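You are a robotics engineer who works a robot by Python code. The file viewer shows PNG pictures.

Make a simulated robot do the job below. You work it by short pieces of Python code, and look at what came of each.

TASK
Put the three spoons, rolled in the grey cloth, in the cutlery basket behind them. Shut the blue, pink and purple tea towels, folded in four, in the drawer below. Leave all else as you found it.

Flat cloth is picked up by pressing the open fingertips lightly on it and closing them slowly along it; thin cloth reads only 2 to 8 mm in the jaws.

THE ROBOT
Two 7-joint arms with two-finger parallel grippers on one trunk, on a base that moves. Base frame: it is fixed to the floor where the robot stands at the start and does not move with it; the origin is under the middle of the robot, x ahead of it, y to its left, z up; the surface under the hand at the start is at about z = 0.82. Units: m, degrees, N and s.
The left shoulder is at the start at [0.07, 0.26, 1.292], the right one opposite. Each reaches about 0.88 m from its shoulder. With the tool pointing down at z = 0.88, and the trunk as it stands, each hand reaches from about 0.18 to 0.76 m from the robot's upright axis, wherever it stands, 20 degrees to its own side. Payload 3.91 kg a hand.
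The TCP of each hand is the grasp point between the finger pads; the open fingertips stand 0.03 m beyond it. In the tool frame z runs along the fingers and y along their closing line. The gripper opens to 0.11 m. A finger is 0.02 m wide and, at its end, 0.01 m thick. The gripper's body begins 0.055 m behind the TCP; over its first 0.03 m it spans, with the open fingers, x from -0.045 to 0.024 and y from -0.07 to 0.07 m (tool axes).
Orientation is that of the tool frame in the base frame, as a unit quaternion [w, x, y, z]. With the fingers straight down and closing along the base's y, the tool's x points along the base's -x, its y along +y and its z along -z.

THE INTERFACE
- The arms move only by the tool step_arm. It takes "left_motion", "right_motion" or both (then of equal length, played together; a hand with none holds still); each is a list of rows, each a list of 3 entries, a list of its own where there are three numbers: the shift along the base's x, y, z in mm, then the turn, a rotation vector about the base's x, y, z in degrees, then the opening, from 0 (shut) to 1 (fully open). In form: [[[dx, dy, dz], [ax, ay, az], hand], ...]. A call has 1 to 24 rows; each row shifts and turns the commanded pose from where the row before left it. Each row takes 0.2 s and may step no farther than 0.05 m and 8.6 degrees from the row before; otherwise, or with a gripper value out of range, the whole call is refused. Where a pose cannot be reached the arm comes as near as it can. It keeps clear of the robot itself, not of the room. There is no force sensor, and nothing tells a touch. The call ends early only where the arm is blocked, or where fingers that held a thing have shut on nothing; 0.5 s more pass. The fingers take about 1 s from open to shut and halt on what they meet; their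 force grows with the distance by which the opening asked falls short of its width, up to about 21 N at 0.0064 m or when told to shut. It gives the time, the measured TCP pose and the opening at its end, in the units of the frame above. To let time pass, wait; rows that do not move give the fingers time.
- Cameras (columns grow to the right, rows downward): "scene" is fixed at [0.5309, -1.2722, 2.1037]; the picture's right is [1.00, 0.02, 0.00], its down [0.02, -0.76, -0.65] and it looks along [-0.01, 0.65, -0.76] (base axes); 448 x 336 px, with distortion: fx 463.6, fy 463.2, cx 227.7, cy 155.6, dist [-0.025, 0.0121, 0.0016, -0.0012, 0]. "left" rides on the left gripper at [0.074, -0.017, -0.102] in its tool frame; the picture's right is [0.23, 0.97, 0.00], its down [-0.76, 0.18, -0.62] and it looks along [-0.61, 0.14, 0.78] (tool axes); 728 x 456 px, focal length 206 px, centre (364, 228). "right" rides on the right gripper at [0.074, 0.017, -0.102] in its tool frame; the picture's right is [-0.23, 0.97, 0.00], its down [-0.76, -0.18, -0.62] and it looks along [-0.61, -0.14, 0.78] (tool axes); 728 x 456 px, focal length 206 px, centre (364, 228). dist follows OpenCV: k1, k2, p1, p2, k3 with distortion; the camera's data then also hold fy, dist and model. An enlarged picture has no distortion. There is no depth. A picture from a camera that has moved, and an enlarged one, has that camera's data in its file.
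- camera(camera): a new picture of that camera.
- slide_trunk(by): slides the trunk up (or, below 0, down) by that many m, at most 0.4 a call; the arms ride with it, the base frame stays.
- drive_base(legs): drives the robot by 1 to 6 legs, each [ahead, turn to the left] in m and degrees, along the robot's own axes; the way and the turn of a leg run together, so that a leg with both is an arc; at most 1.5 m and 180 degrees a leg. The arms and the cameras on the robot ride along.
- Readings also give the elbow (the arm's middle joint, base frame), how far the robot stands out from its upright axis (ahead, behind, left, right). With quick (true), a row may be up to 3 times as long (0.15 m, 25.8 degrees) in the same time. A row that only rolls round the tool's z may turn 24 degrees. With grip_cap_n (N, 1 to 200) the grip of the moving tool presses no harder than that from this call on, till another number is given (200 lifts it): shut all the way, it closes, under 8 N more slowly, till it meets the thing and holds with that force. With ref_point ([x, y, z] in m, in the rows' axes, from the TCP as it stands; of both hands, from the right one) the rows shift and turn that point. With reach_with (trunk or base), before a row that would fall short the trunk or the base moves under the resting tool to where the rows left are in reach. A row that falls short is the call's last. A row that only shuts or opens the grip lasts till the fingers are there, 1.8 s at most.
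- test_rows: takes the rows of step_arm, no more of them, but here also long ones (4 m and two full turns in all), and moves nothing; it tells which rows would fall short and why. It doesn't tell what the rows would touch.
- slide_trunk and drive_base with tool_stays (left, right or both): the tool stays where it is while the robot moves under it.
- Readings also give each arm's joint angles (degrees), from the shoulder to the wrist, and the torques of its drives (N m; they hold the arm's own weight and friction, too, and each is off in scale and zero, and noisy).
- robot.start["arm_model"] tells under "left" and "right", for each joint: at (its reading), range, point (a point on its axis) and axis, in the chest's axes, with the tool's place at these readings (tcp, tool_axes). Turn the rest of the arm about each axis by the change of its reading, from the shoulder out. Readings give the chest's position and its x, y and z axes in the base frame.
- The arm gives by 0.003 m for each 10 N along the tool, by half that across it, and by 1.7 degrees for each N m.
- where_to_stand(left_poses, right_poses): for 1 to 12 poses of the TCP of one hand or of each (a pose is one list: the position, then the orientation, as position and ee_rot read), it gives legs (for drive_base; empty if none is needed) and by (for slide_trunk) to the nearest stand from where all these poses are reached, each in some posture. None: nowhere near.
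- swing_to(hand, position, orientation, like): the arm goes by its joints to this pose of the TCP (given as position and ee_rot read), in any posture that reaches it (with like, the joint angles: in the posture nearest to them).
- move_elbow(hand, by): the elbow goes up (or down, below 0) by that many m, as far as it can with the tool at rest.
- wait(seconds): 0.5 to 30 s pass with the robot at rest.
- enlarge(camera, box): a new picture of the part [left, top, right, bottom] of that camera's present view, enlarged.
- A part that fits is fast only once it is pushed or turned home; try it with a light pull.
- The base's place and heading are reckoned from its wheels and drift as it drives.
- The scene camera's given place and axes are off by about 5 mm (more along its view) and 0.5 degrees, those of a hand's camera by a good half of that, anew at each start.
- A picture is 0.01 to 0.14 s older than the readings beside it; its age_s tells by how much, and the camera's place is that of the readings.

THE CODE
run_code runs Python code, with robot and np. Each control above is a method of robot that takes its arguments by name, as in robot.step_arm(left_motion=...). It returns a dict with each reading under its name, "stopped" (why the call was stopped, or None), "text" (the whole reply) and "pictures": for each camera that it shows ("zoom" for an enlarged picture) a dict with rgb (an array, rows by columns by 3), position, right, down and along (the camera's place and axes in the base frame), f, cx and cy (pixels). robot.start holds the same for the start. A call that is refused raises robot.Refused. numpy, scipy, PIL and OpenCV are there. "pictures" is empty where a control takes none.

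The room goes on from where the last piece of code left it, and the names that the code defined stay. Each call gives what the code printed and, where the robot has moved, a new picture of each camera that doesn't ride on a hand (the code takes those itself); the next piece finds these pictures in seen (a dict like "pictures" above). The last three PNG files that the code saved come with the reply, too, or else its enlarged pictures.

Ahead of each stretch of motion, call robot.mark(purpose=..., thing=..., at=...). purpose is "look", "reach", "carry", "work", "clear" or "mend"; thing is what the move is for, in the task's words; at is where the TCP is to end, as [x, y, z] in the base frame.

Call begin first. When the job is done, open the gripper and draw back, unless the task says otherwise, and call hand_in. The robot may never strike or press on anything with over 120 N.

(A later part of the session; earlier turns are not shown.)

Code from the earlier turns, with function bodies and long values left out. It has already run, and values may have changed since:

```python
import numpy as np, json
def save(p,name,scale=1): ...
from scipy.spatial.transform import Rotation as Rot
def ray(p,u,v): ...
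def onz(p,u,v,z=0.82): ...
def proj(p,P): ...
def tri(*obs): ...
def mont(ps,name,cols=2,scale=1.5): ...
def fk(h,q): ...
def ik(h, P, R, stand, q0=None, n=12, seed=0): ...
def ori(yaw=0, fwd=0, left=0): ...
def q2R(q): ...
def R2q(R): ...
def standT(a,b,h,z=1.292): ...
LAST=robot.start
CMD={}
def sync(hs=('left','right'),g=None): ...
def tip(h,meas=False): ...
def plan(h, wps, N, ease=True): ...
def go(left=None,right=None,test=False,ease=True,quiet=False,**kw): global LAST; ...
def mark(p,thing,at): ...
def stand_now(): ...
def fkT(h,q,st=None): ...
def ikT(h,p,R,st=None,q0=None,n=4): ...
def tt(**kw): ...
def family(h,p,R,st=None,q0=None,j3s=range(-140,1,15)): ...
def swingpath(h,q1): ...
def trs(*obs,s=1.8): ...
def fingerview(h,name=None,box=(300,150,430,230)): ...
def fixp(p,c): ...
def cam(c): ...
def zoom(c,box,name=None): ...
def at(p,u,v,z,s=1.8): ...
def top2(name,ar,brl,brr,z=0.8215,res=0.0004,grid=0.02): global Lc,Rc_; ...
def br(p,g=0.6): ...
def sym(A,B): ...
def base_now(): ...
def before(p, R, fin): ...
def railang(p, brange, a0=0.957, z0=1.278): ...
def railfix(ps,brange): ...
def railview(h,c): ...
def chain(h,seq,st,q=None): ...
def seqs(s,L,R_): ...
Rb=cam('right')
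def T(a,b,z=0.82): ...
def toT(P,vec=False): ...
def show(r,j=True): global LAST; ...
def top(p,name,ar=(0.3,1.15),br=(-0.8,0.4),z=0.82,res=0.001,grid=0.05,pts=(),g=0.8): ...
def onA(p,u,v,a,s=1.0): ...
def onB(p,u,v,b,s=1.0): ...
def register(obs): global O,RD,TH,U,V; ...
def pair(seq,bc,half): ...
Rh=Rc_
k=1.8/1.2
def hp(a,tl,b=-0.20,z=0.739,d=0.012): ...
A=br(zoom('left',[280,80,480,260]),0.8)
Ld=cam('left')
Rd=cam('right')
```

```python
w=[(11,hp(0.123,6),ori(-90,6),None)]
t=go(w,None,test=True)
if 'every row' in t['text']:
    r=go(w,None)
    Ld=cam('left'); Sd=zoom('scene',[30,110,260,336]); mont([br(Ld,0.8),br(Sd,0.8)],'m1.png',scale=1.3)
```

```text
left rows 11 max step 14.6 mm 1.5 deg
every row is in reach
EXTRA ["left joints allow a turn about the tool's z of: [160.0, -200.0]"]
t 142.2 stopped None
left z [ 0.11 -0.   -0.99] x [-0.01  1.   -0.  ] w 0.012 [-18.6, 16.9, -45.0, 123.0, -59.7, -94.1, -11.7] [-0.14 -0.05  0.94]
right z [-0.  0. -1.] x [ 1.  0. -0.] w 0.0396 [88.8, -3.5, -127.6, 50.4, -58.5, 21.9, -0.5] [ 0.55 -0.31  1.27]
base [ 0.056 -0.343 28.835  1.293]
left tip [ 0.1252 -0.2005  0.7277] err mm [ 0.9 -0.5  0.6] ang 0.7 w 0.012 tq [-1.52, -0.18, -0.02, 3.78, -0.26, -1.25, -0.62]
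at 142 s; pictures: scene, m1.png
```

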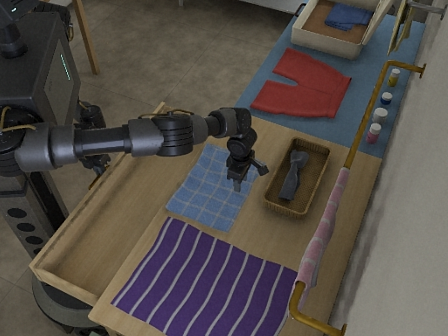

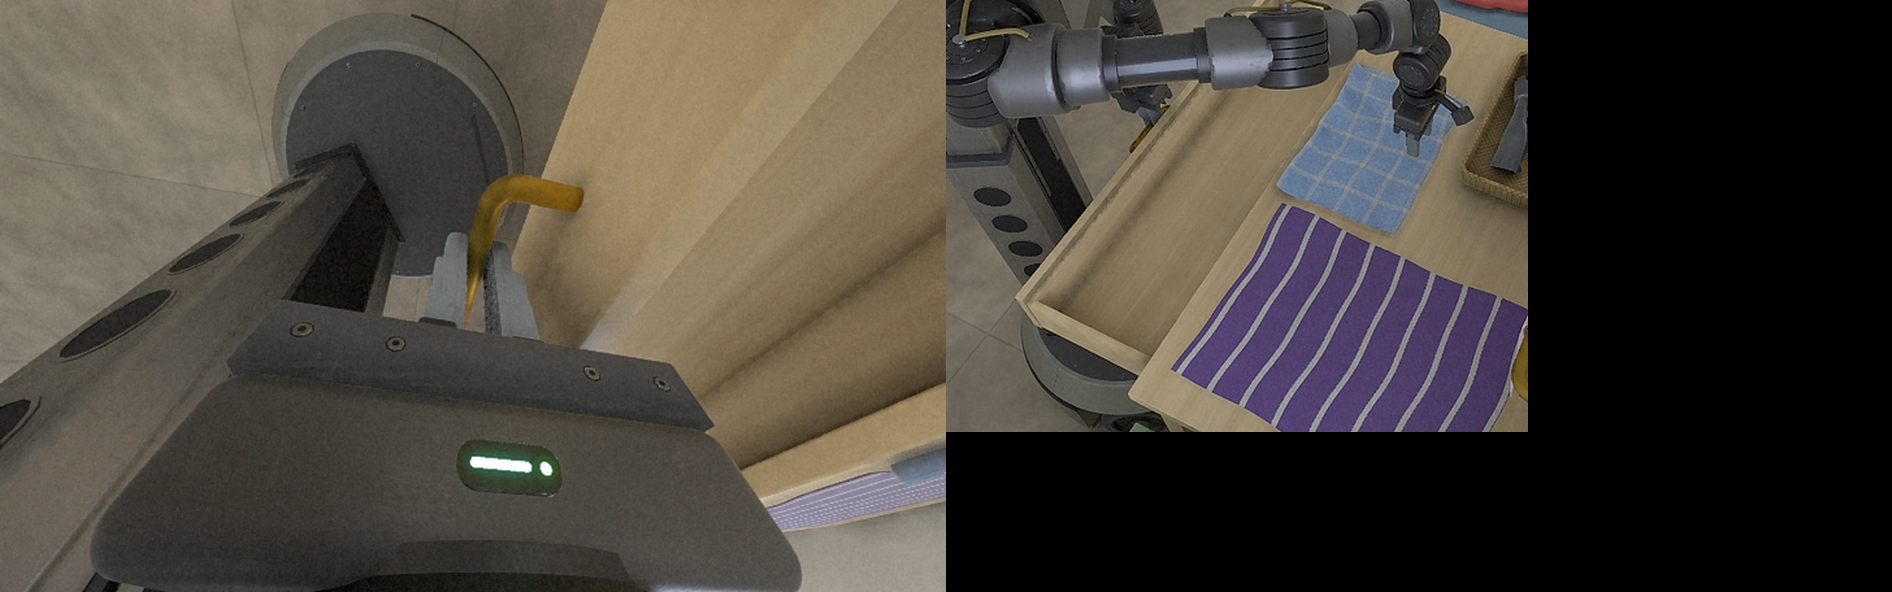

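```python
p0=tip('left')
for nm,w in dict(
  plain=[(2,None,None,0.026),(6,p0+[-0.005,0,0.11],ori(-90,6),None),(18,(0.478,-0.113,0.875),ori(0,0),0.04)],
  tilt=[(2,None,None,0.026),(6,p0+[-0.005,0.01,0.11],ori(-88,12,-15),None),(12,(0.30,-0.14,0.87),ori(-50,12,-25),None),(19,(0.478,-0.113,0.875),ori(0,0),0.04)],
  ).items(): print(nm,tt(left=w))
def fkT(h,q,st=None):
    st=st or stand_now(); Rc=Rot.from_euler('z',st[2],degrees=True).as_matrix(); c=np.array([st[0],st[1],st[3]])
    p,R,pts=fk(h,q); return toT(Rc@(p+R[:,2]*0.03)+c), toT(Rc@R[:,2],1), np.array([toT(Rc@x+c) for x in pts])
for q in family('left',p0,CMD['left'][1],q0=LAST['left_joint angles'],j3s=range(-45,-147,-10)): print(np.round(q),np.round(fkT('left',q)[2][3],2))
print()
for q in family('left',(0.478,-0.113,0.875),ori(0),q0=[80,10,-110,100,-70,-15,150],j3s=range(-145,-60,10)): print(np.round(q),np.round(fkT('left',q)[2][3],2))
```

```text
plain left hand would fall short: row 9, 10, 11, 12, 13, 14, 15, 16, 17, 18 (row 9: the arm would meet the robot's body; short by 0.026 m and 8.0 degrees; another posture of the arm reaches the last pose; with reach_with the robot looks for a place from which the rows are in reach)
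tilt left hand would fall short: row 6, 7, 11, 12, 13, 15, 16, 17, 18, 19 (row 6: joint 4 at its end (1 is at the shoulder); short by 0.013 m and 2.0 degrees; another posture of the arm reaches the last pose; with reach_with the robot looks for a place from which the rows are in reach)
[-19.  17. -45. 123. -59. -94. -13.] [-0.14 -0.05  0.94]
[-14.  22. -55. 123. -44. -93. -17.] [-0.13 -0.01  0.94]
[ -9.  25. -65. 124. -29. -93. -22.] [-0.11  0.02  0.94]
[ -3.  27. -75. 124. -16. -93. -27.] [-0.09  0.04  0.94]
[  3.  29. -85. 124.  -2. -92. -31.] [-0.07  0.06  0.95]
[  8.  28. -95. 124.  11. -92. -35.] [-0.04  0.08  0.95]
[  14.   27. -105.  124.   25.  -93.  -40.] [-0.01  0.08  0.95]
[  20.   25. -115.  124.   38.  -93.  -44.] [0.02 0.09 0.95]
[  25.   21. -125.  123.   53.  -94.  -49.] [0.06 0.08 0.96]
[  30.   16. -135.  123.   68.  -95.  -53.] [0.09 0.07 0.96]
[  34.   10. -145.  122.   83.  -97.  -56.] [0.13 0.05 0.97]

[ 104.  -16. -145.   90.  -31.   14.  168.] [ 0.36 -0.02  1.36]
[  99.  -11. -135.   89.  -43.   10.  161.] [0.36 0.01 1.33]
[  94.   -7. -125.   87.  -55.    6.  155.] [0.35 0.04 1.3 ]
[  89.   -4. -115.   85.  -65.    1.  150.] [0.35 0.05 1.27]
[  83.   -2. -105.   83.  -74.   -5.  146.] [0.34 0.06 1.24]
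[ 77.  -1. -95.  81. -83. -12. 142.] [0.33 0.06 1.2 ]
at 142 s; pictures: scene
```

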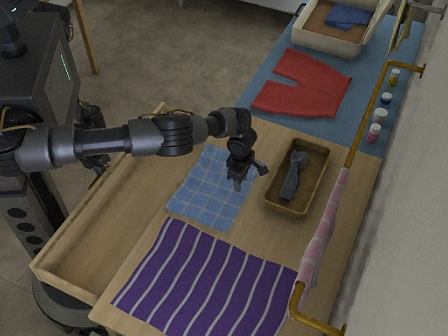

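```python
import itertools
for f,l,bm in [(25,-30,-0.17),(35,-20,-0.10),(10,-40,-0.15),(40,-40,-0.15),(30,0,-0.05),(0,-35,-0.10)]:
    w=[(2,None,None,0.026),(6,p0+[0.0,0,0.095],ori(-90,6),None),(12,(0.27,bm,0.85),ori(-85,f,l),None),(20,(0.42,-0.11,0.87),ori(-45,f*0.6,l*0.7),None),(27,(0.478,-0.113,0.875),ori(0,0),0.04)]
    M,_=plan('left',w,27); M2=[[ (np.array(M[0][0])+M[1][0]+M[2][0]+M[3][0]).tolist(),[0,0,0],M[3][2]]]+M[4:]
    print(f,l,bm,robot.test_rows(left_motion=M2)['text'].split('\nat ')[0][:170])
qa=ikT('left',p0+[0,0,0.10],ori(-90,6),q0=LAST['left_joint angles'],n=1); print(qa)
for tgt,R_ in (((0.478,-0.113,0.90),ori(0)),((0.36,-0.05,0.92),ori(-50))):
    qb=ikT('left',tgt,R_,q0=[89,-4,-115,85,-65,1,150],n=1); print(qb)
    for s in np.linspace(0,1,7):
        p,z,pts=fkT('left',qa[0]+(qb[0]-qa[0])*s); print(np.round(p,2),np.round(z,2),np.round(pts[3],2))
```

```text
25 -30 -0.17 left hand would fall short: row 17, 20, 21, 22, 23, 24 (row 17: the arm would meet the robot's body; short by 0.014 m and 5.0 degrees; another posture of the arm reaches 
35 -20 -0.1 left hand would fall short: row 5, 19, 20, 21, 22, 23, 24 (row 5: joint 4 at its end (1 is at the shoulder); short by 0.014 m and 3.0 degrees; another posture of the arm 
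10 -40 -0.15 left hand would fall short: row 7, 8, 9, 10, 11, 12, 13, 14, 15, 16, 17, 20, 21, 22, 23, 24 (row 7: joint 6 at its end (1 is at the shoulder); short by 0.007 m and 1.0 de
40 -40 -0.15 left hand would fall short: row 8, 9, 10, 11, 12, 13, 21, 22, 23, 24 (row 8: the arm would meet the robot's body; short by 0.016 m and 4.0 degrees; another posture of the
30 0 -0.05 left hand would fall short: row 5, 18, 19, 20, 21, 22, 23, 24 (row 5: joint 4 at its end (1 is at the shoulder); short by 0.006 m and 1.0 degrees; another posture of the 
0 -35 -0.1 left hand would fall short: row 7, 8, 9, 10, 11, 12, 13, 14, 15, 16, 17, 18, 19, 20, 21, 22, 23, 24 (row 7: joint 5, 6 at its end (1 is at the shoulder); short by 0.033 m
(array([ -14.,   21.,  -62.,  141.,  -17., -112.,  -40.]), np.float64(0.0), 3)
(array([  91.,   -3., -113.,   87.,  -67.,    2.,  152.]), np.float64(0.0), 17)
[ 0.12 -0.2   0.83] [ 0.1  -0.   -0.99] [-0.13 -0.02  0.94]
[ 0.25 -0.26  0.83] [ 0.41 -0.16 -0.9 ] [-0.02  0.01  0.92]
[ 0.33 -0.31  0.84] [ 0.52 -0.35 -0.78] [0.09 0.03 0.94]
[ 0.37 -0.33  0.84] [ 0.44 -0.49 -0.75] [0.18 0.06 1.  ]
[ 0.4  -0.3   0.83] [ 0.28 -0.47 -0.84] [0.26 0.07 1.08]
[ 0.44 -0.22  0.84] [ 0.12 -0.28 -0.95] [0.32 0.07 1.18]
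[ 0.48 -0.11  0.9 ] [ 0.  0. -1.] [0.34 0.06 1.29]
(array([  98.,   12., -119.,  119.,  -62.,   -6.,  114.]), np.float64(0.0), 22)
[ 0.12 -0.2   0.83] [ 0.1  -0.   -0.99] [-0.13 -0.02  0.94]
[ 0.24 -0.24  0.85] [ 0.46 -0.16 -0.88] [-0.02  0.02  0.93]
[ 0.31 -0.29  0.89] [ 0.57 -0.38 -0.73] [0.08 0.07 0.96]
[ 0.33 -0.3   0.9 ] [ 0.49 -0.53 -0.69] [0.17 0.11 1.02]
[ 0.33 -0.27  0.88] [ 0.31 -0.53 -0.79] [0.24 0.13 1.11]
[ 0.35 -0.18  0.88] [ 0.14 -0.33 -0.93] [0.28 0.15 1.21]
[ 0.36 -0.05  0.92] [ 0. -0. -1.] [0.29 0.14 1.33]
at 142 s; pictures: scene
```

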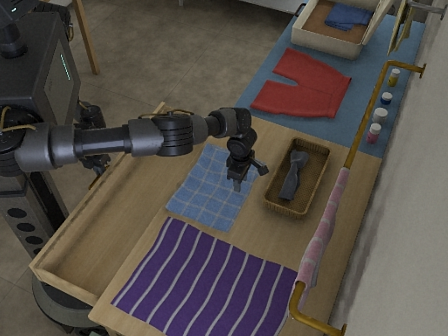

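```python
w=[(2,None,None,0.026),(6,p0+[-0.004,0,0.095],ori(-90,6),None),(10,(0.24,-0.225,0.86),ori(-90,24,-10),0.04)]
t=go(w,None,test=True)
if 'every row' in t['text']:
    mark('clear','drawer',(0.24,-0.225,0.86))
    r=go(w,None)
    qa=np.array(LAST['left_joint angles'])
    for tgt,R_ in (((0.47,-0.11,0.905),ori(0)),((0.43,-0.09,0.92),ori(-20))):
        qb=ikT('left',tgt,R_,q0=[89,-4,-115,85,-65,1,150],n=1); print(qb)
        for s in np.linspace(0,1,7):
            p,z,pts=fkT('left',qa+(qb[0]-qa)*s); print(np.round(p,3),np.round(z,2),np.round(pts[3],2))
```

```text
left rows 10 max step 39.5 mm 5.1 deg
every row is in reach
EXTRA ["left joints allow a turn about the tool's z of: [130.0, -60.0]"]
t 144.9 stopped None
left z [ 0.4  -0.16 -0.9 ] x [ 0.    0.99 -0.17] w 0.0399 [-24.6, 0.2, -33.1, 139.6, -38.6, -95.6, -51.3] [-0.12 -0.16  0.94]
right z [ 0.  0. -1.] x [1. 0. 0.] w 0.0396 [88.9, -3.5, -127.6, 50.4, -58.5, 21.9, -0.4] [ 0.55 -0.31  1.27]
base [ 0.055 -0.343 28.835  1.293]
left tip [ 0.2404 -0.2246  0.8599] err mm [ 0.4  0.4 -0.1] ang 0.3 w 0.0399 tq [-0.93, -6.56, -2.66, 4.8, 0.25, 0.33, -0.39]
(array([  92.,   -2., -113.,   90.,  -67.,    2.,  153.]), np.float64(0.0), 17)
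[ 0.241 -0.225  0.86 ] [ 0.4  -0.16 -0.9 ] [-0.12 -0.16  0.94]
[ 0.351 -0.306  0.92 ] [ 0.63 -0.38 -0.68] [-0.01 -0.11  0.91]
[ 0.387 -0.385  0.959] [ 0.59 -0.61 -0.54] [ 0.1  -0.06  0.93]
[ 0.383 -0.421  0.945] [ 0.39 -0.72 -0.57] [ 0.2  -0.01  0.98]
[ 0.385 -0.382  0.896] [ 0.19 -0.63 -0.76] [0.28 0.03 1.07]
[ 0.419 -0.267  0.866] [ 0.06 -0.35 -0.93] [0.32 0.06 1.17]
[ 0.471 -0.109  0.907] [-0.  0. -1.] [0.34 0.06 1.29]
(array([  96.,    3., -116.,  103.,  -64.,    1.,  140.]), np.float64(0.0), 20)
[ 0.241 -0.225  0.86 ] [ 0.4  -0.16 -0.9 ] [-0.12 -0.16  0.94]
[ 0.351 -0.301  0.932] [ 0.65 -0.38 -0.66] [-0.01 -0.1   0.91]
[ 0.381 -0.378  0.98 ] [ 0.61 -0.62 -0.5 ] [ 0.1  -0.04  0.93]
[ 0.367 -0.412  0.969] [ 0.41 -0.74 -0.53] [0.2  0.01 0.99]
[ 0.36  -0.371  0.918] [ 0.19 -0.66 -0.73] [0.27 0.06 1.08]
[ 0.384 -0.252  0.884] [ 0.06 -0.37 -0.93] [0.32 0.08 1.19]
[ 0.425 -0.089  0.919] [-0.01  0.   -1.  ] [0.33 0.09 1.32]
at 145 s; pictures: scene
```

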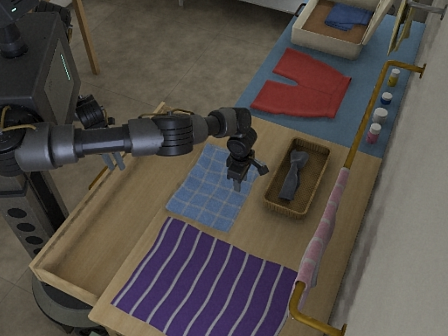

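```python
for p,R_ in ((tip('left'),CMD['left'][1]),((0.36,-0.17,0.865),ori(-90,25,-15)),((0.40,-0.14,0.87),ori(-90,20,-20))):
    print(p)
    q0=ikT('left',p,R_,q0=LAST['left_joint angles'],n=1)[0]
    for q in family('left',p,R_,q0=LAST['left_joint angles'],j3s=range(-35,-147,-12)): print(np.round(q),np.round(fkT('left',q)[2][3],2))
```

```text
[ 0.24  -0.225  0.86 ]
[-23.   2. -35. 140. -37. -95. -50.] [-0.12 -0.15  0.94]
[-15.  10. -47. 140. -26. -96. -45.] [-0.1  -0.08  0.92]
[ -6.  16. -59. 139. -16. -97. -40.] [-0.07 -0.02  0.92]
[  3.  20. -71. 139.  -7. -97. -36.] [-0.03  0.02  0.93]
[ 13.  22. -83. 139.   2. -97. -33.] [0.01 0.06 0.94]
[ 22.  23. -95. 139.  11. -97. -29.] [0.05 0.09 0.96]
[  32.   21. -107.  139.   19.  -97.  -25.] [0.1  0.1  0.98]
[  41.   18. -119.  140.   28.  -96.  -21.] [0.15 0.11 1.01]
[  50.   13. -131.  140.   38.  -95.  -17.] [0.2  0.1  1.04]
[  58.    5. -143.  140.   49.  -94.  -13.] [0.25 0.08 1.07]
(0.36, -0.17, 0.865)
[  -8.   -6.  -35.  128.   20.  -98. -103.] [-0.01 -0.14  0.92]
[  -1.    2.  -47.  127.   39.  -99. -106.] [ 0.01 -0.08  0.91]
[   7.    7.  -59.  127.   57. -100. -108.] [ 0.03 -0.03  0.92]
[  16.   11.  -71.  127.   73. -100. -111.] [0.07 0.01 0.93]
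(0.4, -0.14, 0.87)
[   5.   -6.  -35.  118.   48. -110. -123.] [ 0.07 -0.1   0.92]
[  12.    1.  -47.  117.   68. -112. -128.] [ 0.09 -0.05  0.93]
at 145 s; pictures: none, as the robot has not moved
```

```python
def dev(h,qa,qb):
    P=[];Tp=[]
    for s in np.linspace(0,1,21):
        p,z,pts=fkT(h,qa+(qb-qa)*s); P.append(p-0.03*z);Tp.append(p)
    P=np.array(P); d=P[-1]-P[0]; t=np.clip((P-P[0])@d/(d@d),0,1); return round(np.linalg.norm(P-P[0]-t[:,None]*d,axis=1).max(),3),np.round(np.min(Tp,0),2),np.round(np.max(Tp,0),2)
for tgt,R_ in (((0.46,-0.16,0.90),ori(-20,10,-20)),((0.44,-0.2,0.90),ori(-30,15,-30)),((0.46,-0.14,0.90),ori(-10,15,-15)),((0.42,-0.2,0.90),ori(-40,25,-25))):
    for q in family('left',tgt,R_,q0=[89,-4,-115,85,-65,1,150],j3s=(-115,-100,-85,-70)): print(tgt,np.round(q),np.round(fkT('left',q)[2][3][2],2),dev('left',qa,q))
```

```text
(0.46, -0.16, 0.9) [  89.    9. -115.  103.  -43.   -7.  134.] 1.27 (np.float64(0.204), array([ 0.24, -0.39,  0.86]), array([ 0.46, -0.16,  0.97]))
(0.46, -0.16, 0.9) [  79.   12. -100.  102.  -58.  -11.  128.] 1.22 (np.float64(0.168), array([ 0.24, -0.36,  0.86]), array([ 0.46, -0.16,  0.95]))
(0.46, -0.16, 0.9) [ 70.  12. -85. 100. -71. -16. 124.] 1.16 (np.float64(0.137), array([ 0.24, -0.33,  0.86]), array([ 0.46, -0.16,  0.92]))
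(0.46, -0.16, 0.9) [ 60.  10. -70.  98. -84. -23. 120.] 1.12 (np.float64(0.111), array([ 0.24, -0.3 ,  0.86]), array([ 0.46, -0.16,  0.9 ]))
(0.44, -0.2, 0.9) [  84.   13. -115.  110.  -33.  -15.  122.] 1.24 (np.float64(0.18), array([ 0.24, -0.38,  0.86]), array([ 0.44, -0.2 ,  0.98]))
(0.44, -0.2, 0.9) [  74.   16. -100.  109.  -47.  -17.  118.] 1.19 (np.float64(0.144), array([ 0.24, -0.35,  0.86]), array([ 0.44, -0.2 ,  0.95]))
(0.44, -0.2, 0.9) [ 64.  16. -85. 108. -60. -21. 113.] 1.13 (np.float64(0.114), array([ 0.24, -0.32,  0.86]), array([ 0.44, -0.2 ,  0.93]))
(0.44, -0.2, 0.9) [ 54.  14. -70. 107. -73. -25. 109.] 1.08 (np.float64(0.088), array([ 0.24, -0.3 ,  0.86]), array([ 0.44, -0.2 ,  0.91]))
(0.46, -0.14, 0.9) [  89.   10. -115.  107.  -46.  -16.  145.] 1.27 (np.float64(0.2), array([ 0.24, -0.38,  0.86]), array([ 0.46, -0.14,  0.97]))
(0.46, -0.14, 0.9) [  79.   13. -100.  106.  -60.  -20.  140.] 1.22 (np.float64(0.165), array([ 0.24, -0.34,  0.86]), array([ 0.46, -0.14,  0.95]))
(0.46, -0.14, 0.9) [ 69.  13. -85. 105. -73. -25. 136.] 1.16 (np.float64(0.134), array([ 0.24, -0.31,  0.86]), array([ 0.46, -0.14,  0.92]))
(0.42, -0.2, 0.9) [  81.   13. -115.  120.  -35.  -36.  115.] 1.22 (np.float64(0.167), array([ 0.24, -0.36,  0.86]), array([ 0.42, -0.2 ,  0.98]))
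(0.42, -0.2, 0.9) [  71.   16. -100.  120.  -49.  -38.  111.] 1.16 (np.float64(0.131), array([ 0.24, -0.33,  0.86]), array([ 0.42, -0.2 ,  0.96]))
(0.42, -0.2, 0.9) [ 60.  17. -85. 119. -62. -40. 108.] 1.11 (np.float64(0.101), array([ 0.24, -0.3 ,  0.86]), array([ 0.42, -0.2 ,  0.94]))
(0.42, -0.2, 0.9) [ 49.  15. -70. 118. -76. -43. 105.] 1.06 (np.float64(0.076), array([ 0.24, -0.28,  0.86]), array([ 0.42, -0.2 ,  0.92]))
at 145 s; pictures: none, as the robot has not moved
```

```python
def swing(h,p,R,like):
    r=robot.swing_to(hand=h,position=[float(x) for x in T(*p)-R.apply([0,0,0.03])],orientation=R2q(R),like=[float(x) for x in like]); show(r); sync([h]); print(r['text'][-80:]); return r
mark('reach','blue tea towel',(0.478,-0.113,0.822))
r=swing('left',(0.46,-0.14,0.90),ori(-10,15,-15),[82,12,-104,106,-56,-19,141])
wl=[(6,(0.478,-0.113,0.85),ori(0),0.045)]; wr=[(6,(0.652,-0.113,0.85),ori(180),0.045)]
t=go(wl,wr,test=True)
if 'every row' in t['text']:
    r=go(wl,wr)
    Lc=cam('left');Rc_=cam('right')
    mont([top(Lc,None,ar=(0.40,0.72),br=(-0.32,0.1),z=0.823,res=0.0005,grid=0.02),top(Rc_,None,ar=(0.40,0.72),br=(-0.32,0.1),z=0.823,res=0.0005,grid=0.02)],'m1.png',scale=1)
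```

```text
t 149.7 stopped None
left z [ 0.26 -0.25 -0.93] x [-0.95  0.1  -0.29] w 0.0399 [80.2, 12.4, -101.3, 106.4, -58.8, -19.7, 140.8] [0.29 0.14 1.22]
right z [-0.  0. -1.] x [ 1. -0. -0.] w 0.0396 [88.9, -3.5, -127.6, 50.5, -58.6, 21.9, -0.4] [ 0.55 -0.31  1.27]
base [ 0.056 -0.342 28.835  1.292]
st axes: [[0.9966, 0.0829, -0.0002], [-0.0829, 0.9966, 0.0], [0.0002, 0.0, 1.0]]
left rows 6 max step 12.3 mm 3.8 deg
right rows 6 max step 5.3 mm 0.0 deg
every row is in reach
EXTRA ["left joints allow a turn about the tool's z of: [330.0, -30.0]", "right joints allow a turn about the tool's z of: [210.0, -180.0]"]
t 151.5 stopped None
left z [-0. -0. -1.] x [-1.  0.  0.] w 0.0459 [80.4, -2.5, -106.5, 79.8, -72.3, -6.5, 143.4] [0.34 0.06 1.22]
right z [-0.  0. -1.] x [ 1.  0. -0.] w 0.0456 [85.8, -4.9, -129.2, 46.2, -57.1, 22.4, -1.7] [ 0.54 -0.31  1.25]
base [ 0.055 -0.342 28.835  1.292]
left tip [ 0.478  -0.1126  0.8503] err mm [0.  0.4 0.3] ang 0.3 w 0.0459 tq [21.87, -3.08, 7.33, -1.36, -0.09, -0.2, -0.28]
right tip [ 0.6524 -0.1126  0.8488] err mm [ 0.4  0.4 -1.2] ang 0.2 w 0.0456 tq [25.42, -1.0, 4.51, -3.03, -0.13, 0.03, -0.14]
at 151 s; pictures: scene, m1.png
```

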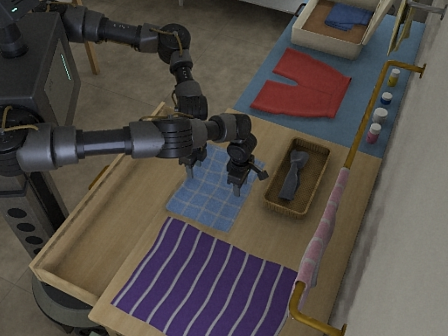

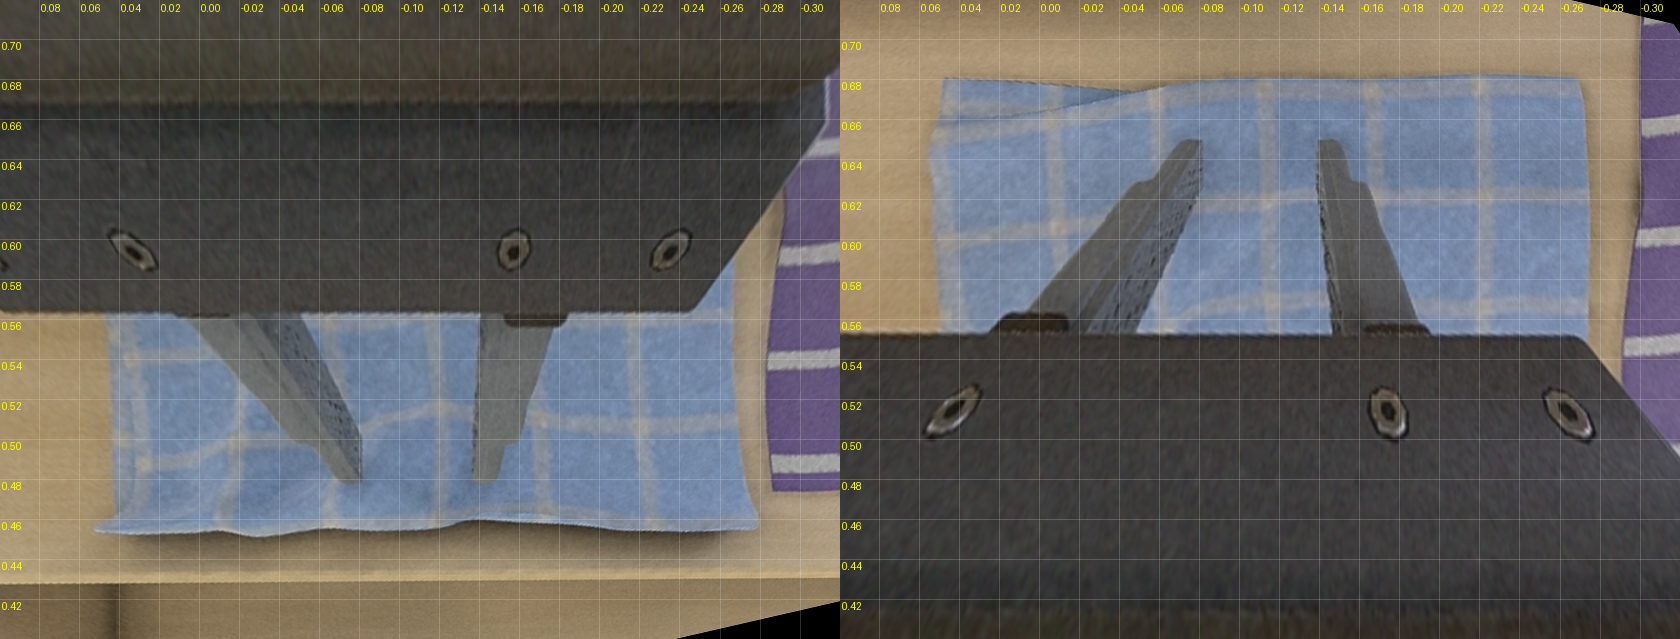

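```python
r=go([(3,(0.478,-0.1135,0.828),None,None),(5,(0.478,-0.1135,0.8212),None,None)],[(3,(0.652,-0.111,0.828),None,None),(5,(0.652,-0.111,0.8216),None,None)],quiet=True)
mark('work','blue tea towel',(0.478,-0.113,0.821))
r=go([(9,None,None,0.0),(11,None,None,0.0)],[(9,None,None,0.0),(11,None,None,0.0)],quiet=True,ease=False)
mont([br(zoom('left',[250,80,490,260]),0.8),br(zoom('right',[250,80,490,260]),0.8),br(zoom('scene',[160,130,290,250]),0.8)],'m1.png',scale=1.3)
```

```text
EXTRA ["left joints allow a turn about the tool's z of: [330.0, -40.0]", "right joints allow a turn about the tool's z of: [200.0, -180.0]"]
left tip [ 0.4778 -0.1133  0.8225] err mm [-0.2  0.2  1.3] ang 0.3 w 0.0459 tq [19.69, -4.4, 5.57, -1.52, -0.03, -0.16, -0.24]
right tip [ 0.6526 -0.1107  0.8227] err mm [0.6 0.3 1.1] ang 0.2 w 0.0456 tq [22.11, -1.01, 3.56, -2.19, -0.03, -0.03, -0.14]
EXTRA ["left joints allow a turn about the tool's z of: [330.0, -40.0]", "right joints allow a turn about the tool's z of: [200.0, -180.0]"]
left tip [ 0.4777 -0.1133  0.8233] err mm [-0.3  0.2  2.1] ang 0.3 w 0.0033 tq [20.01, -4.39, 4.93, -1.3, -0.36, -0.05, -0.23]
right tip [ 0.6522 -0.1106  0.8233] err mm [0.2 0.4 1.7] ang 0.4 w 0.0072 tq [22.18, -0.51, 3.01, -2.82, -0.13, -0.18, -0.12]
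at 163 s; pictures: scene, m1.png
```

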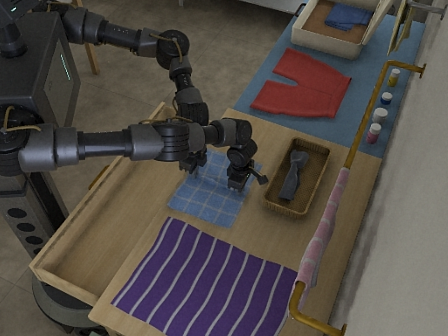

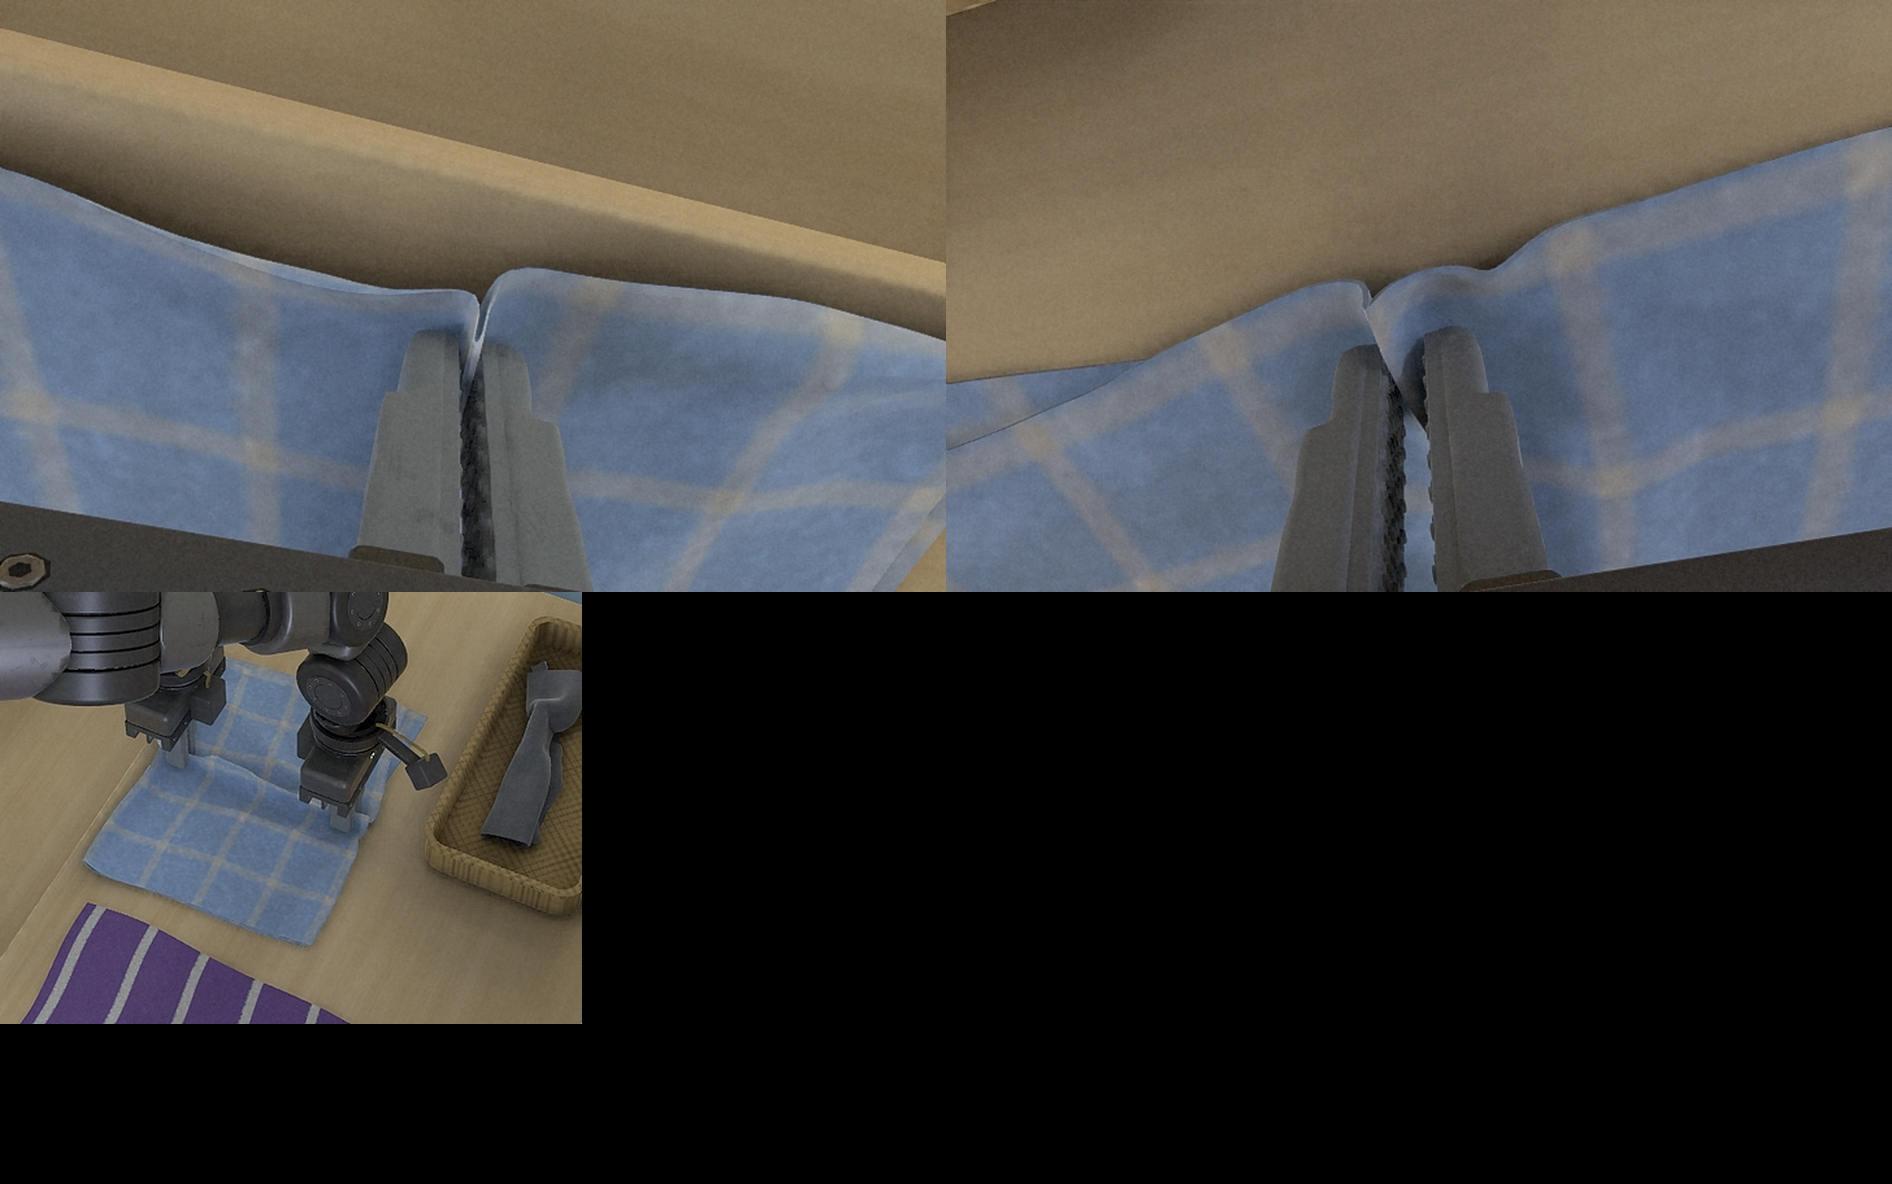

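```python
mark('carry','blue tea towel',(0.25,-0.1,0.70))
r=go([(2,(0.478,-0.1135,0.83),None,None),(6,(0.477,-0.1135,0.88),None,None)],[(2,(0.652,-0.111,0.83),None,None),(6,(0.653,-0.111,0.88),None,None)],quiet=True)
mont([br(zoom('left',[200,40,540,260]),0.8),br(zoom('right',[200,40,540,260]),0.8),br(zoom('scene',[160,130,290,250]),0.8)],'m1.png',scale=1.3)
```

```text
EXTRA ["left joints allow a turn about the tool's z of: [340.0, -30.0]", "right joints allow a turn about the tool's z of: [200.0, -180.0]"]
left tip [ 0.4779 -0.1136  0.8805] err mm [ 0.9 -0.1  0.5] ang 0.3 w 0.0033 tq [21.35, -3.87, 6.23, -0.86, -0.27, 0.13, -0.29]
right tip [ 0.653  -0.1109  0.8789] err mm [ 0.   0.1 -1.1] ang 0.3 w 0.0033 tq [25.3, 0.11, 4.95, -2.93, 0.01, -0.32, -0.1]
at 165 s; pictures: scene, m1.png
```

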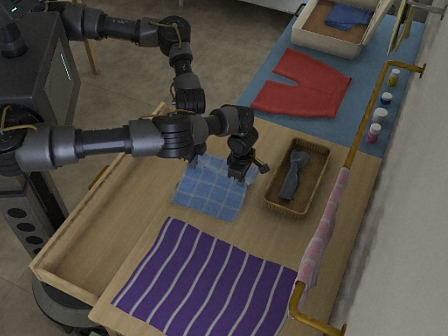

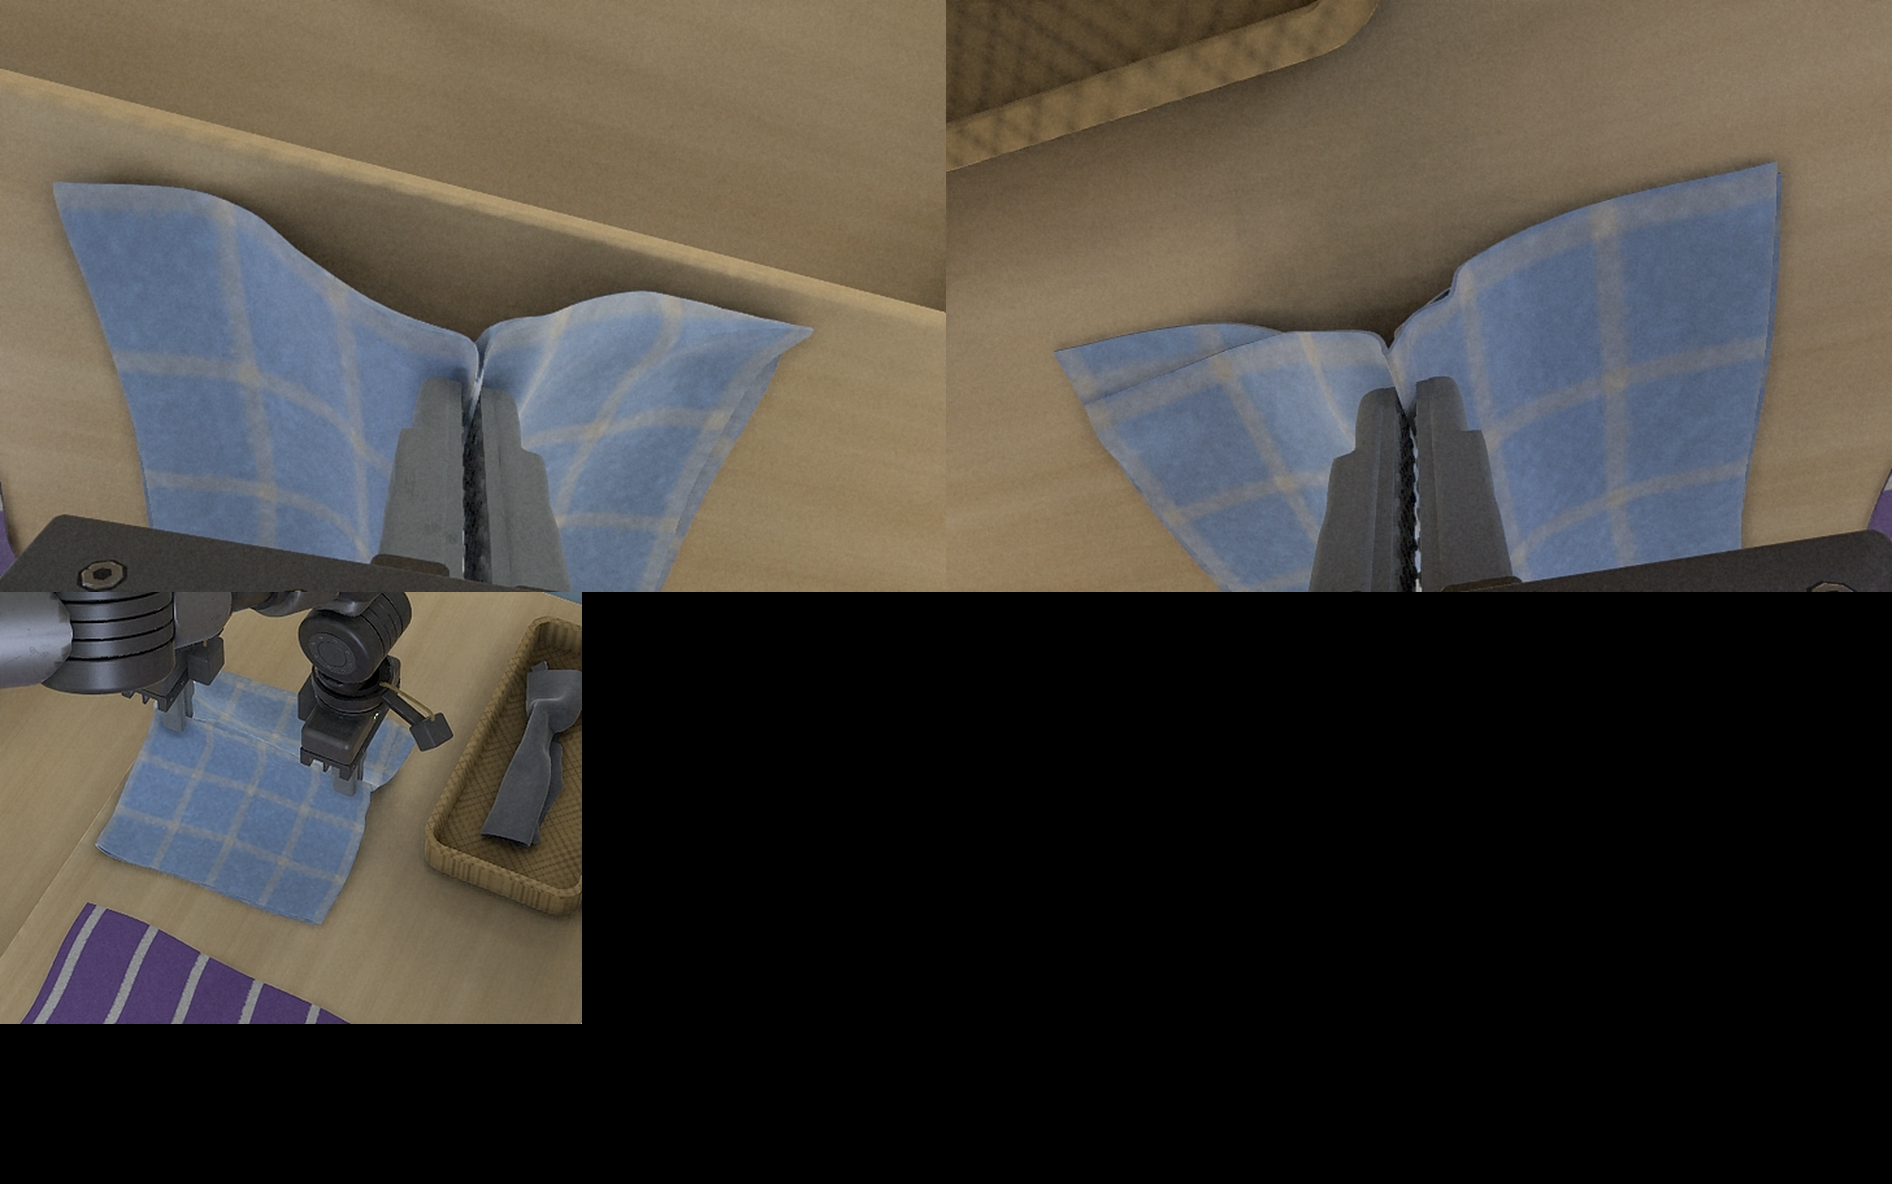

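```python
Z=zoom('scene',[20,235,110,315]); Z2=zoom('scene',[130,85,220,155]); mont([br(Z,0.8),br(Z2,0.8)],'m1.png',scale=2)
Sx=cam('scene'); top(Sx,'t1.png',ar=(0.08,0.5),br=(-0.7,0.3),z=0.78,res=0.0007)
def pair2(seq,half):
    # (row, a, b, z, turn of the pair (0: left hand at +b), tilt, opening)
    wl=[];wr=[]
    for t,a,b,z,ps,tl,g in seq:
        d=np.array([-np.sin(np.radians(ps)),np.cos(np.radians(ps)),0])*half; Rz=Rot.from_euler('z',ps,degrees=True)
        wl.append((t,np.array([a,b,z])+d,Rz*ori(-90,tl),g)); wr.append((t,np.array([a,b,z])-d,Rz*ori(90,tl),g))
    return wl,wr
for bc in (0.02,-0.04,-0.10):
    print(bc); wl,wr=pair2([(6,0.565,-0.112,0.985,90,0,None),(10,0.53,-0.10,0.99,60,0,None),(14,0.48,(bc-0.1)/2,0.99,30,0,None),(18,0.42,bc,0.975,0,0,None),(22,0.405,bc,0.85,0,0,None),(30,0.265,bc,0.71,0,5,None)],0.088)
    go(wl,wr,test=True)
```

```text
0.02
left rows 30 max step 39.6 mm 7.5 deg
right rows 30 max step 39.5 mm 7.5 deg
right hand would fall short: row 22, 23, 24 (row 22: the arm would meet the robot's body; short by 0.025 m and 1.0 degrees; the last pose is in reach with the trunk moved by -0.65 m; with reach_with the robot looks for a place from which the rows are in reach)
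-0.04
left rows 30 max step 39.6 mm 7.5 deg
right rows 30 max step 39.5 mm 7.5 deg
every row is in reach
-0.1
left rows 30 max step 39.6 mm 7.5 deg
right rows 30 max step 39.5 mm 7.5 deg
every row is in reach
at 165 s; pictures: scene, m1.png, t1.png
```

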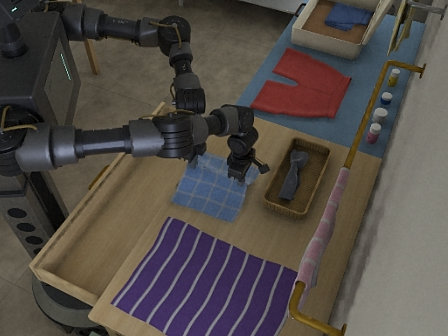

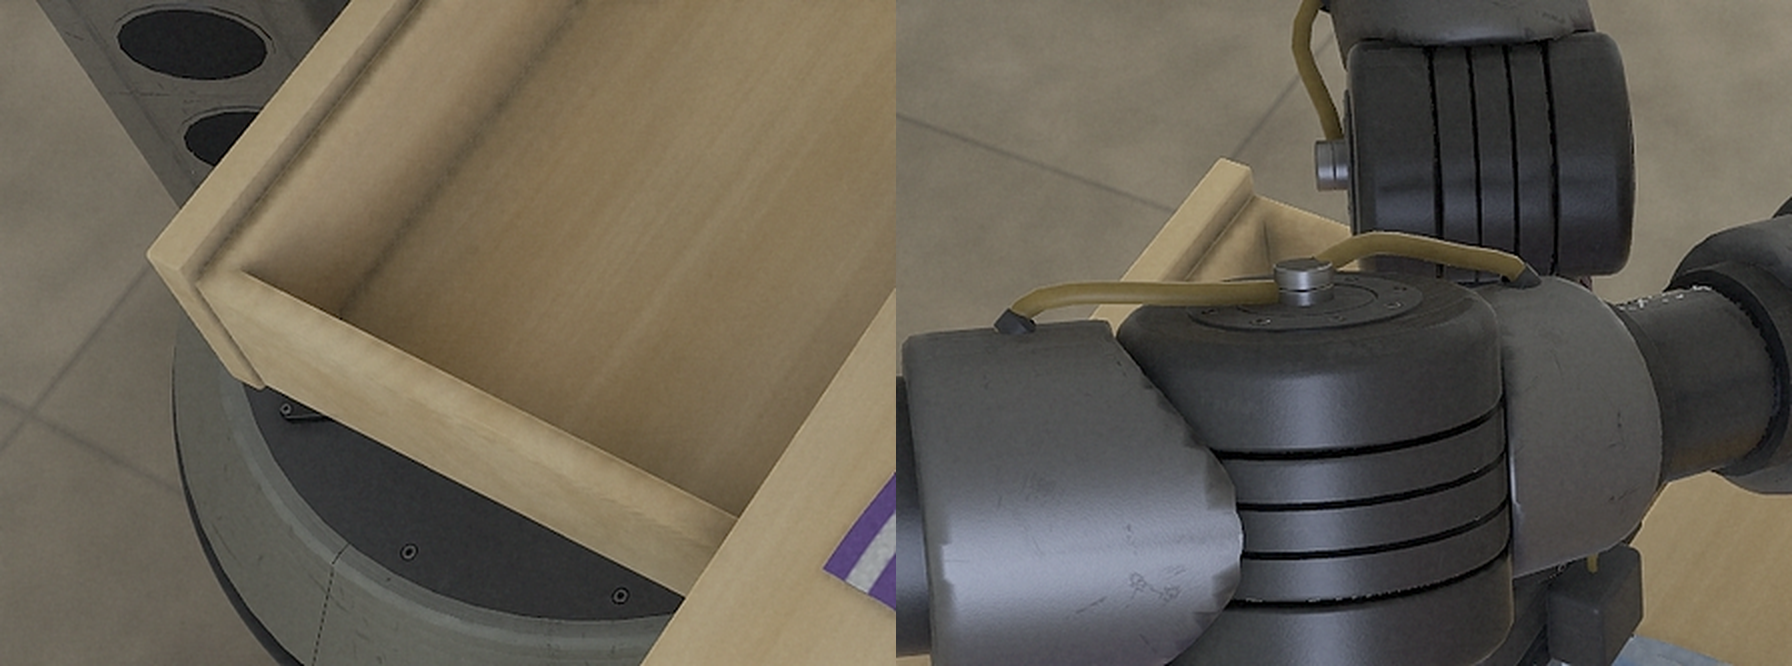

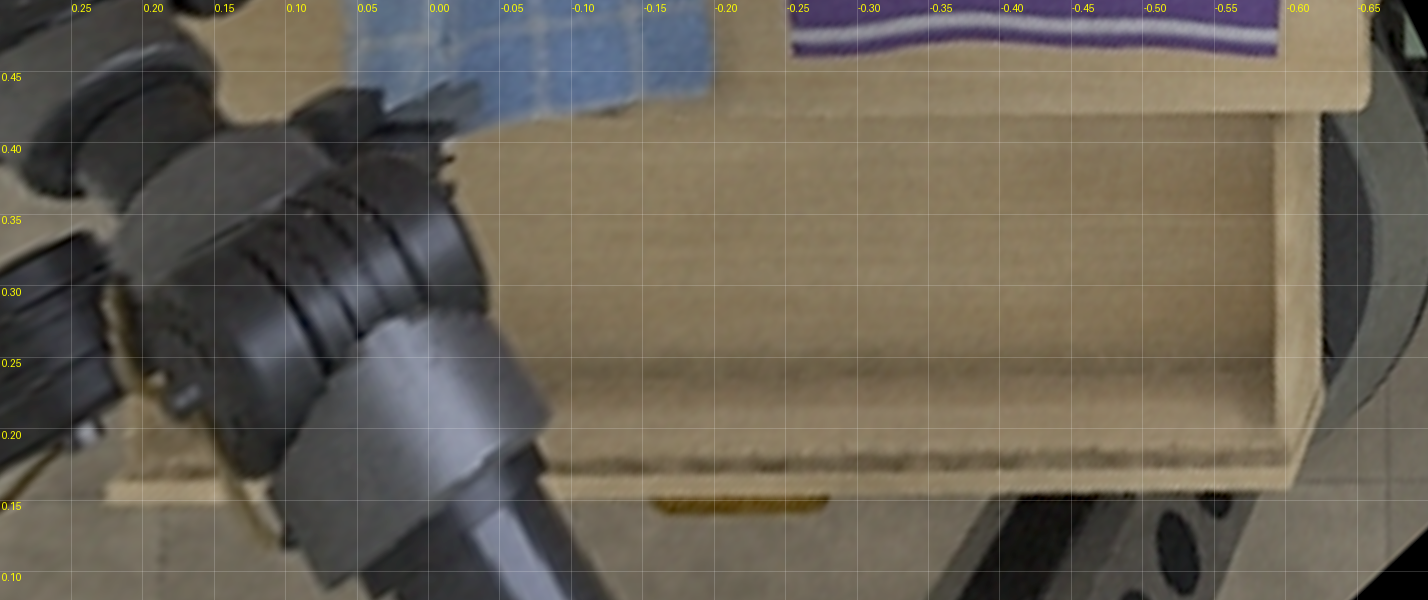

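```python
bc=-0.03
head=[(6,0.565,-0.112,0.985,90,0,None),(10,0.53,-0.10,0.99,60,0,None),(14,0.47,-0.06,0.99,30,0,None),(18,0.405,bc,0.975,0,0,None),(23,0.398,bc,0.875,0,0,None)]
t=go(*pair2(head+[(31,0.262,bc,0.712,0,5,None)],0.088),test=True)
if 'every row' in t['text']:
    r=go(*pair2(head,0.088))
    Lc=cam('left');Rc_=cam('right');mont([br(Lc,0.8),br(Rc_,0.8),br(zoom('scene',[110,80,260,230]),0.8)],'m1.png',scale=1.3)
```

```text
left rows 31 max step 33.4 mm 7.5 deg
right rows 31 max step 35.7 mm 7.5 deg
right hand would fall short: row 24 (row 24: the arm would meet the robot's body; short by 0.013 m and 1.0 degrees; the last pose is in reach with the trunk moved by -0.05 m; with reach_with the robot looks for a place from which the rows are in reach)
at 165 s; pictures: scene
```

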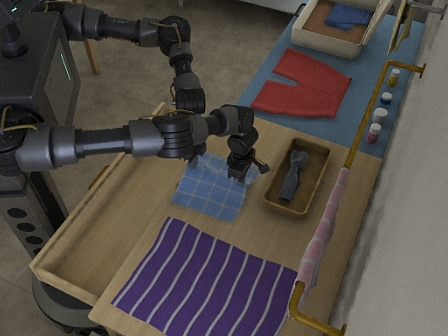

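```python
def pair2(seq,half):
    # (row, a, b, z, turn of the pair, tilt, opening[, lean left hand, lean right hand (inward)])
    wl=[];wr=[]
    for s in seq:
        t,a,b,z,ps,tl,g=s[:7]; ll,lr=(s[7],s[8]) if len(s)>7 else (0,0)
        d=np.array([-np.sin(np.radians(ps)),np.cos(np.radians(ps)),0])*half; Rz=Rot.from_euler('z',ps,degrees=True)
        wl.append((t,np.array([a,b,z])+d,Rz*ori(-90,tl,-ll),g)); wr.append((t,np.array([a,b,z])-d,Rz*ori(90,tl,lr),g))
    return wl,wr
head=[(6,0.565,-0.112,0.985,90,0,None),(10,0.53,-0.10,0.99,60,0,None),(14,0.47,-0.06,0.99,30,0,None,0,3),(18,0.405,bc,0.975,0,0,None,0,8),(23,0.398,bc,0.875,0,0,None,0,12)]
t=go(*pair2(head+[(31,0.258,bc,0.71,0,5,None,0,15),(34,0.24,bc,0.72,0,0,None,0,15)],0.088),test=True)
if 'every row' in t['text']:
    r=go(*pair2(head,0.088))
    Lc=cam('left');Rc_=cam('right');mont([br(Lc,0.8),br(Rc_,0.8),br(zoom('scene',[110,80,260,230]),0.8)],'m1.png',scale=1.3)
```

```text
left rows 34 max step 35.4 mm 7.5 deg
right rows 34 max step 35.8 mm 7.6 deg
every row is in reach
EXTRA ["left joints allow a turn about the tool's z of: [230.0, -130.0]", "right joints allow a turn about the tool's z of: [40.0, -320.0]"]
t 170.2 stopped None
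left z [-0.    0.01 -1.  ] x [0.   1.   0.01] w 0.0033 [94.2, 20.5, -124.4, 101.3, -57.2, -2.5, 49.7] [0.26 0.19 1.3 ]
right z [ 0.    0.21 -0.98] x [ 0.   -0.98 -0.21] w 0.003 [84.6, 0.6, -111.4, 106.6, -61.7, -19.4, 131.7] [ 0.56 -0.33  1.25]
base [ 0.055 -0.343 28.835  1.292]
left tip [0.3976 0.0581 0.8753] err mm [-0.4  0.1  0.3] ang 0.4 w 0.0033 tq [21.7, -1.66, 5.75, -1.6, -0.35, -0.35, -0.15]
right tip [ 0.3985 -0.1184  0.8741] err mm [ 0.5 -0.4 -0.9] ang 0.2 w 0.003 tq [19.07, -0.78, 7.35, 1.27, -0.04, 0.05, -0.08]
at 171 s; pictures: scene, m1.png
```

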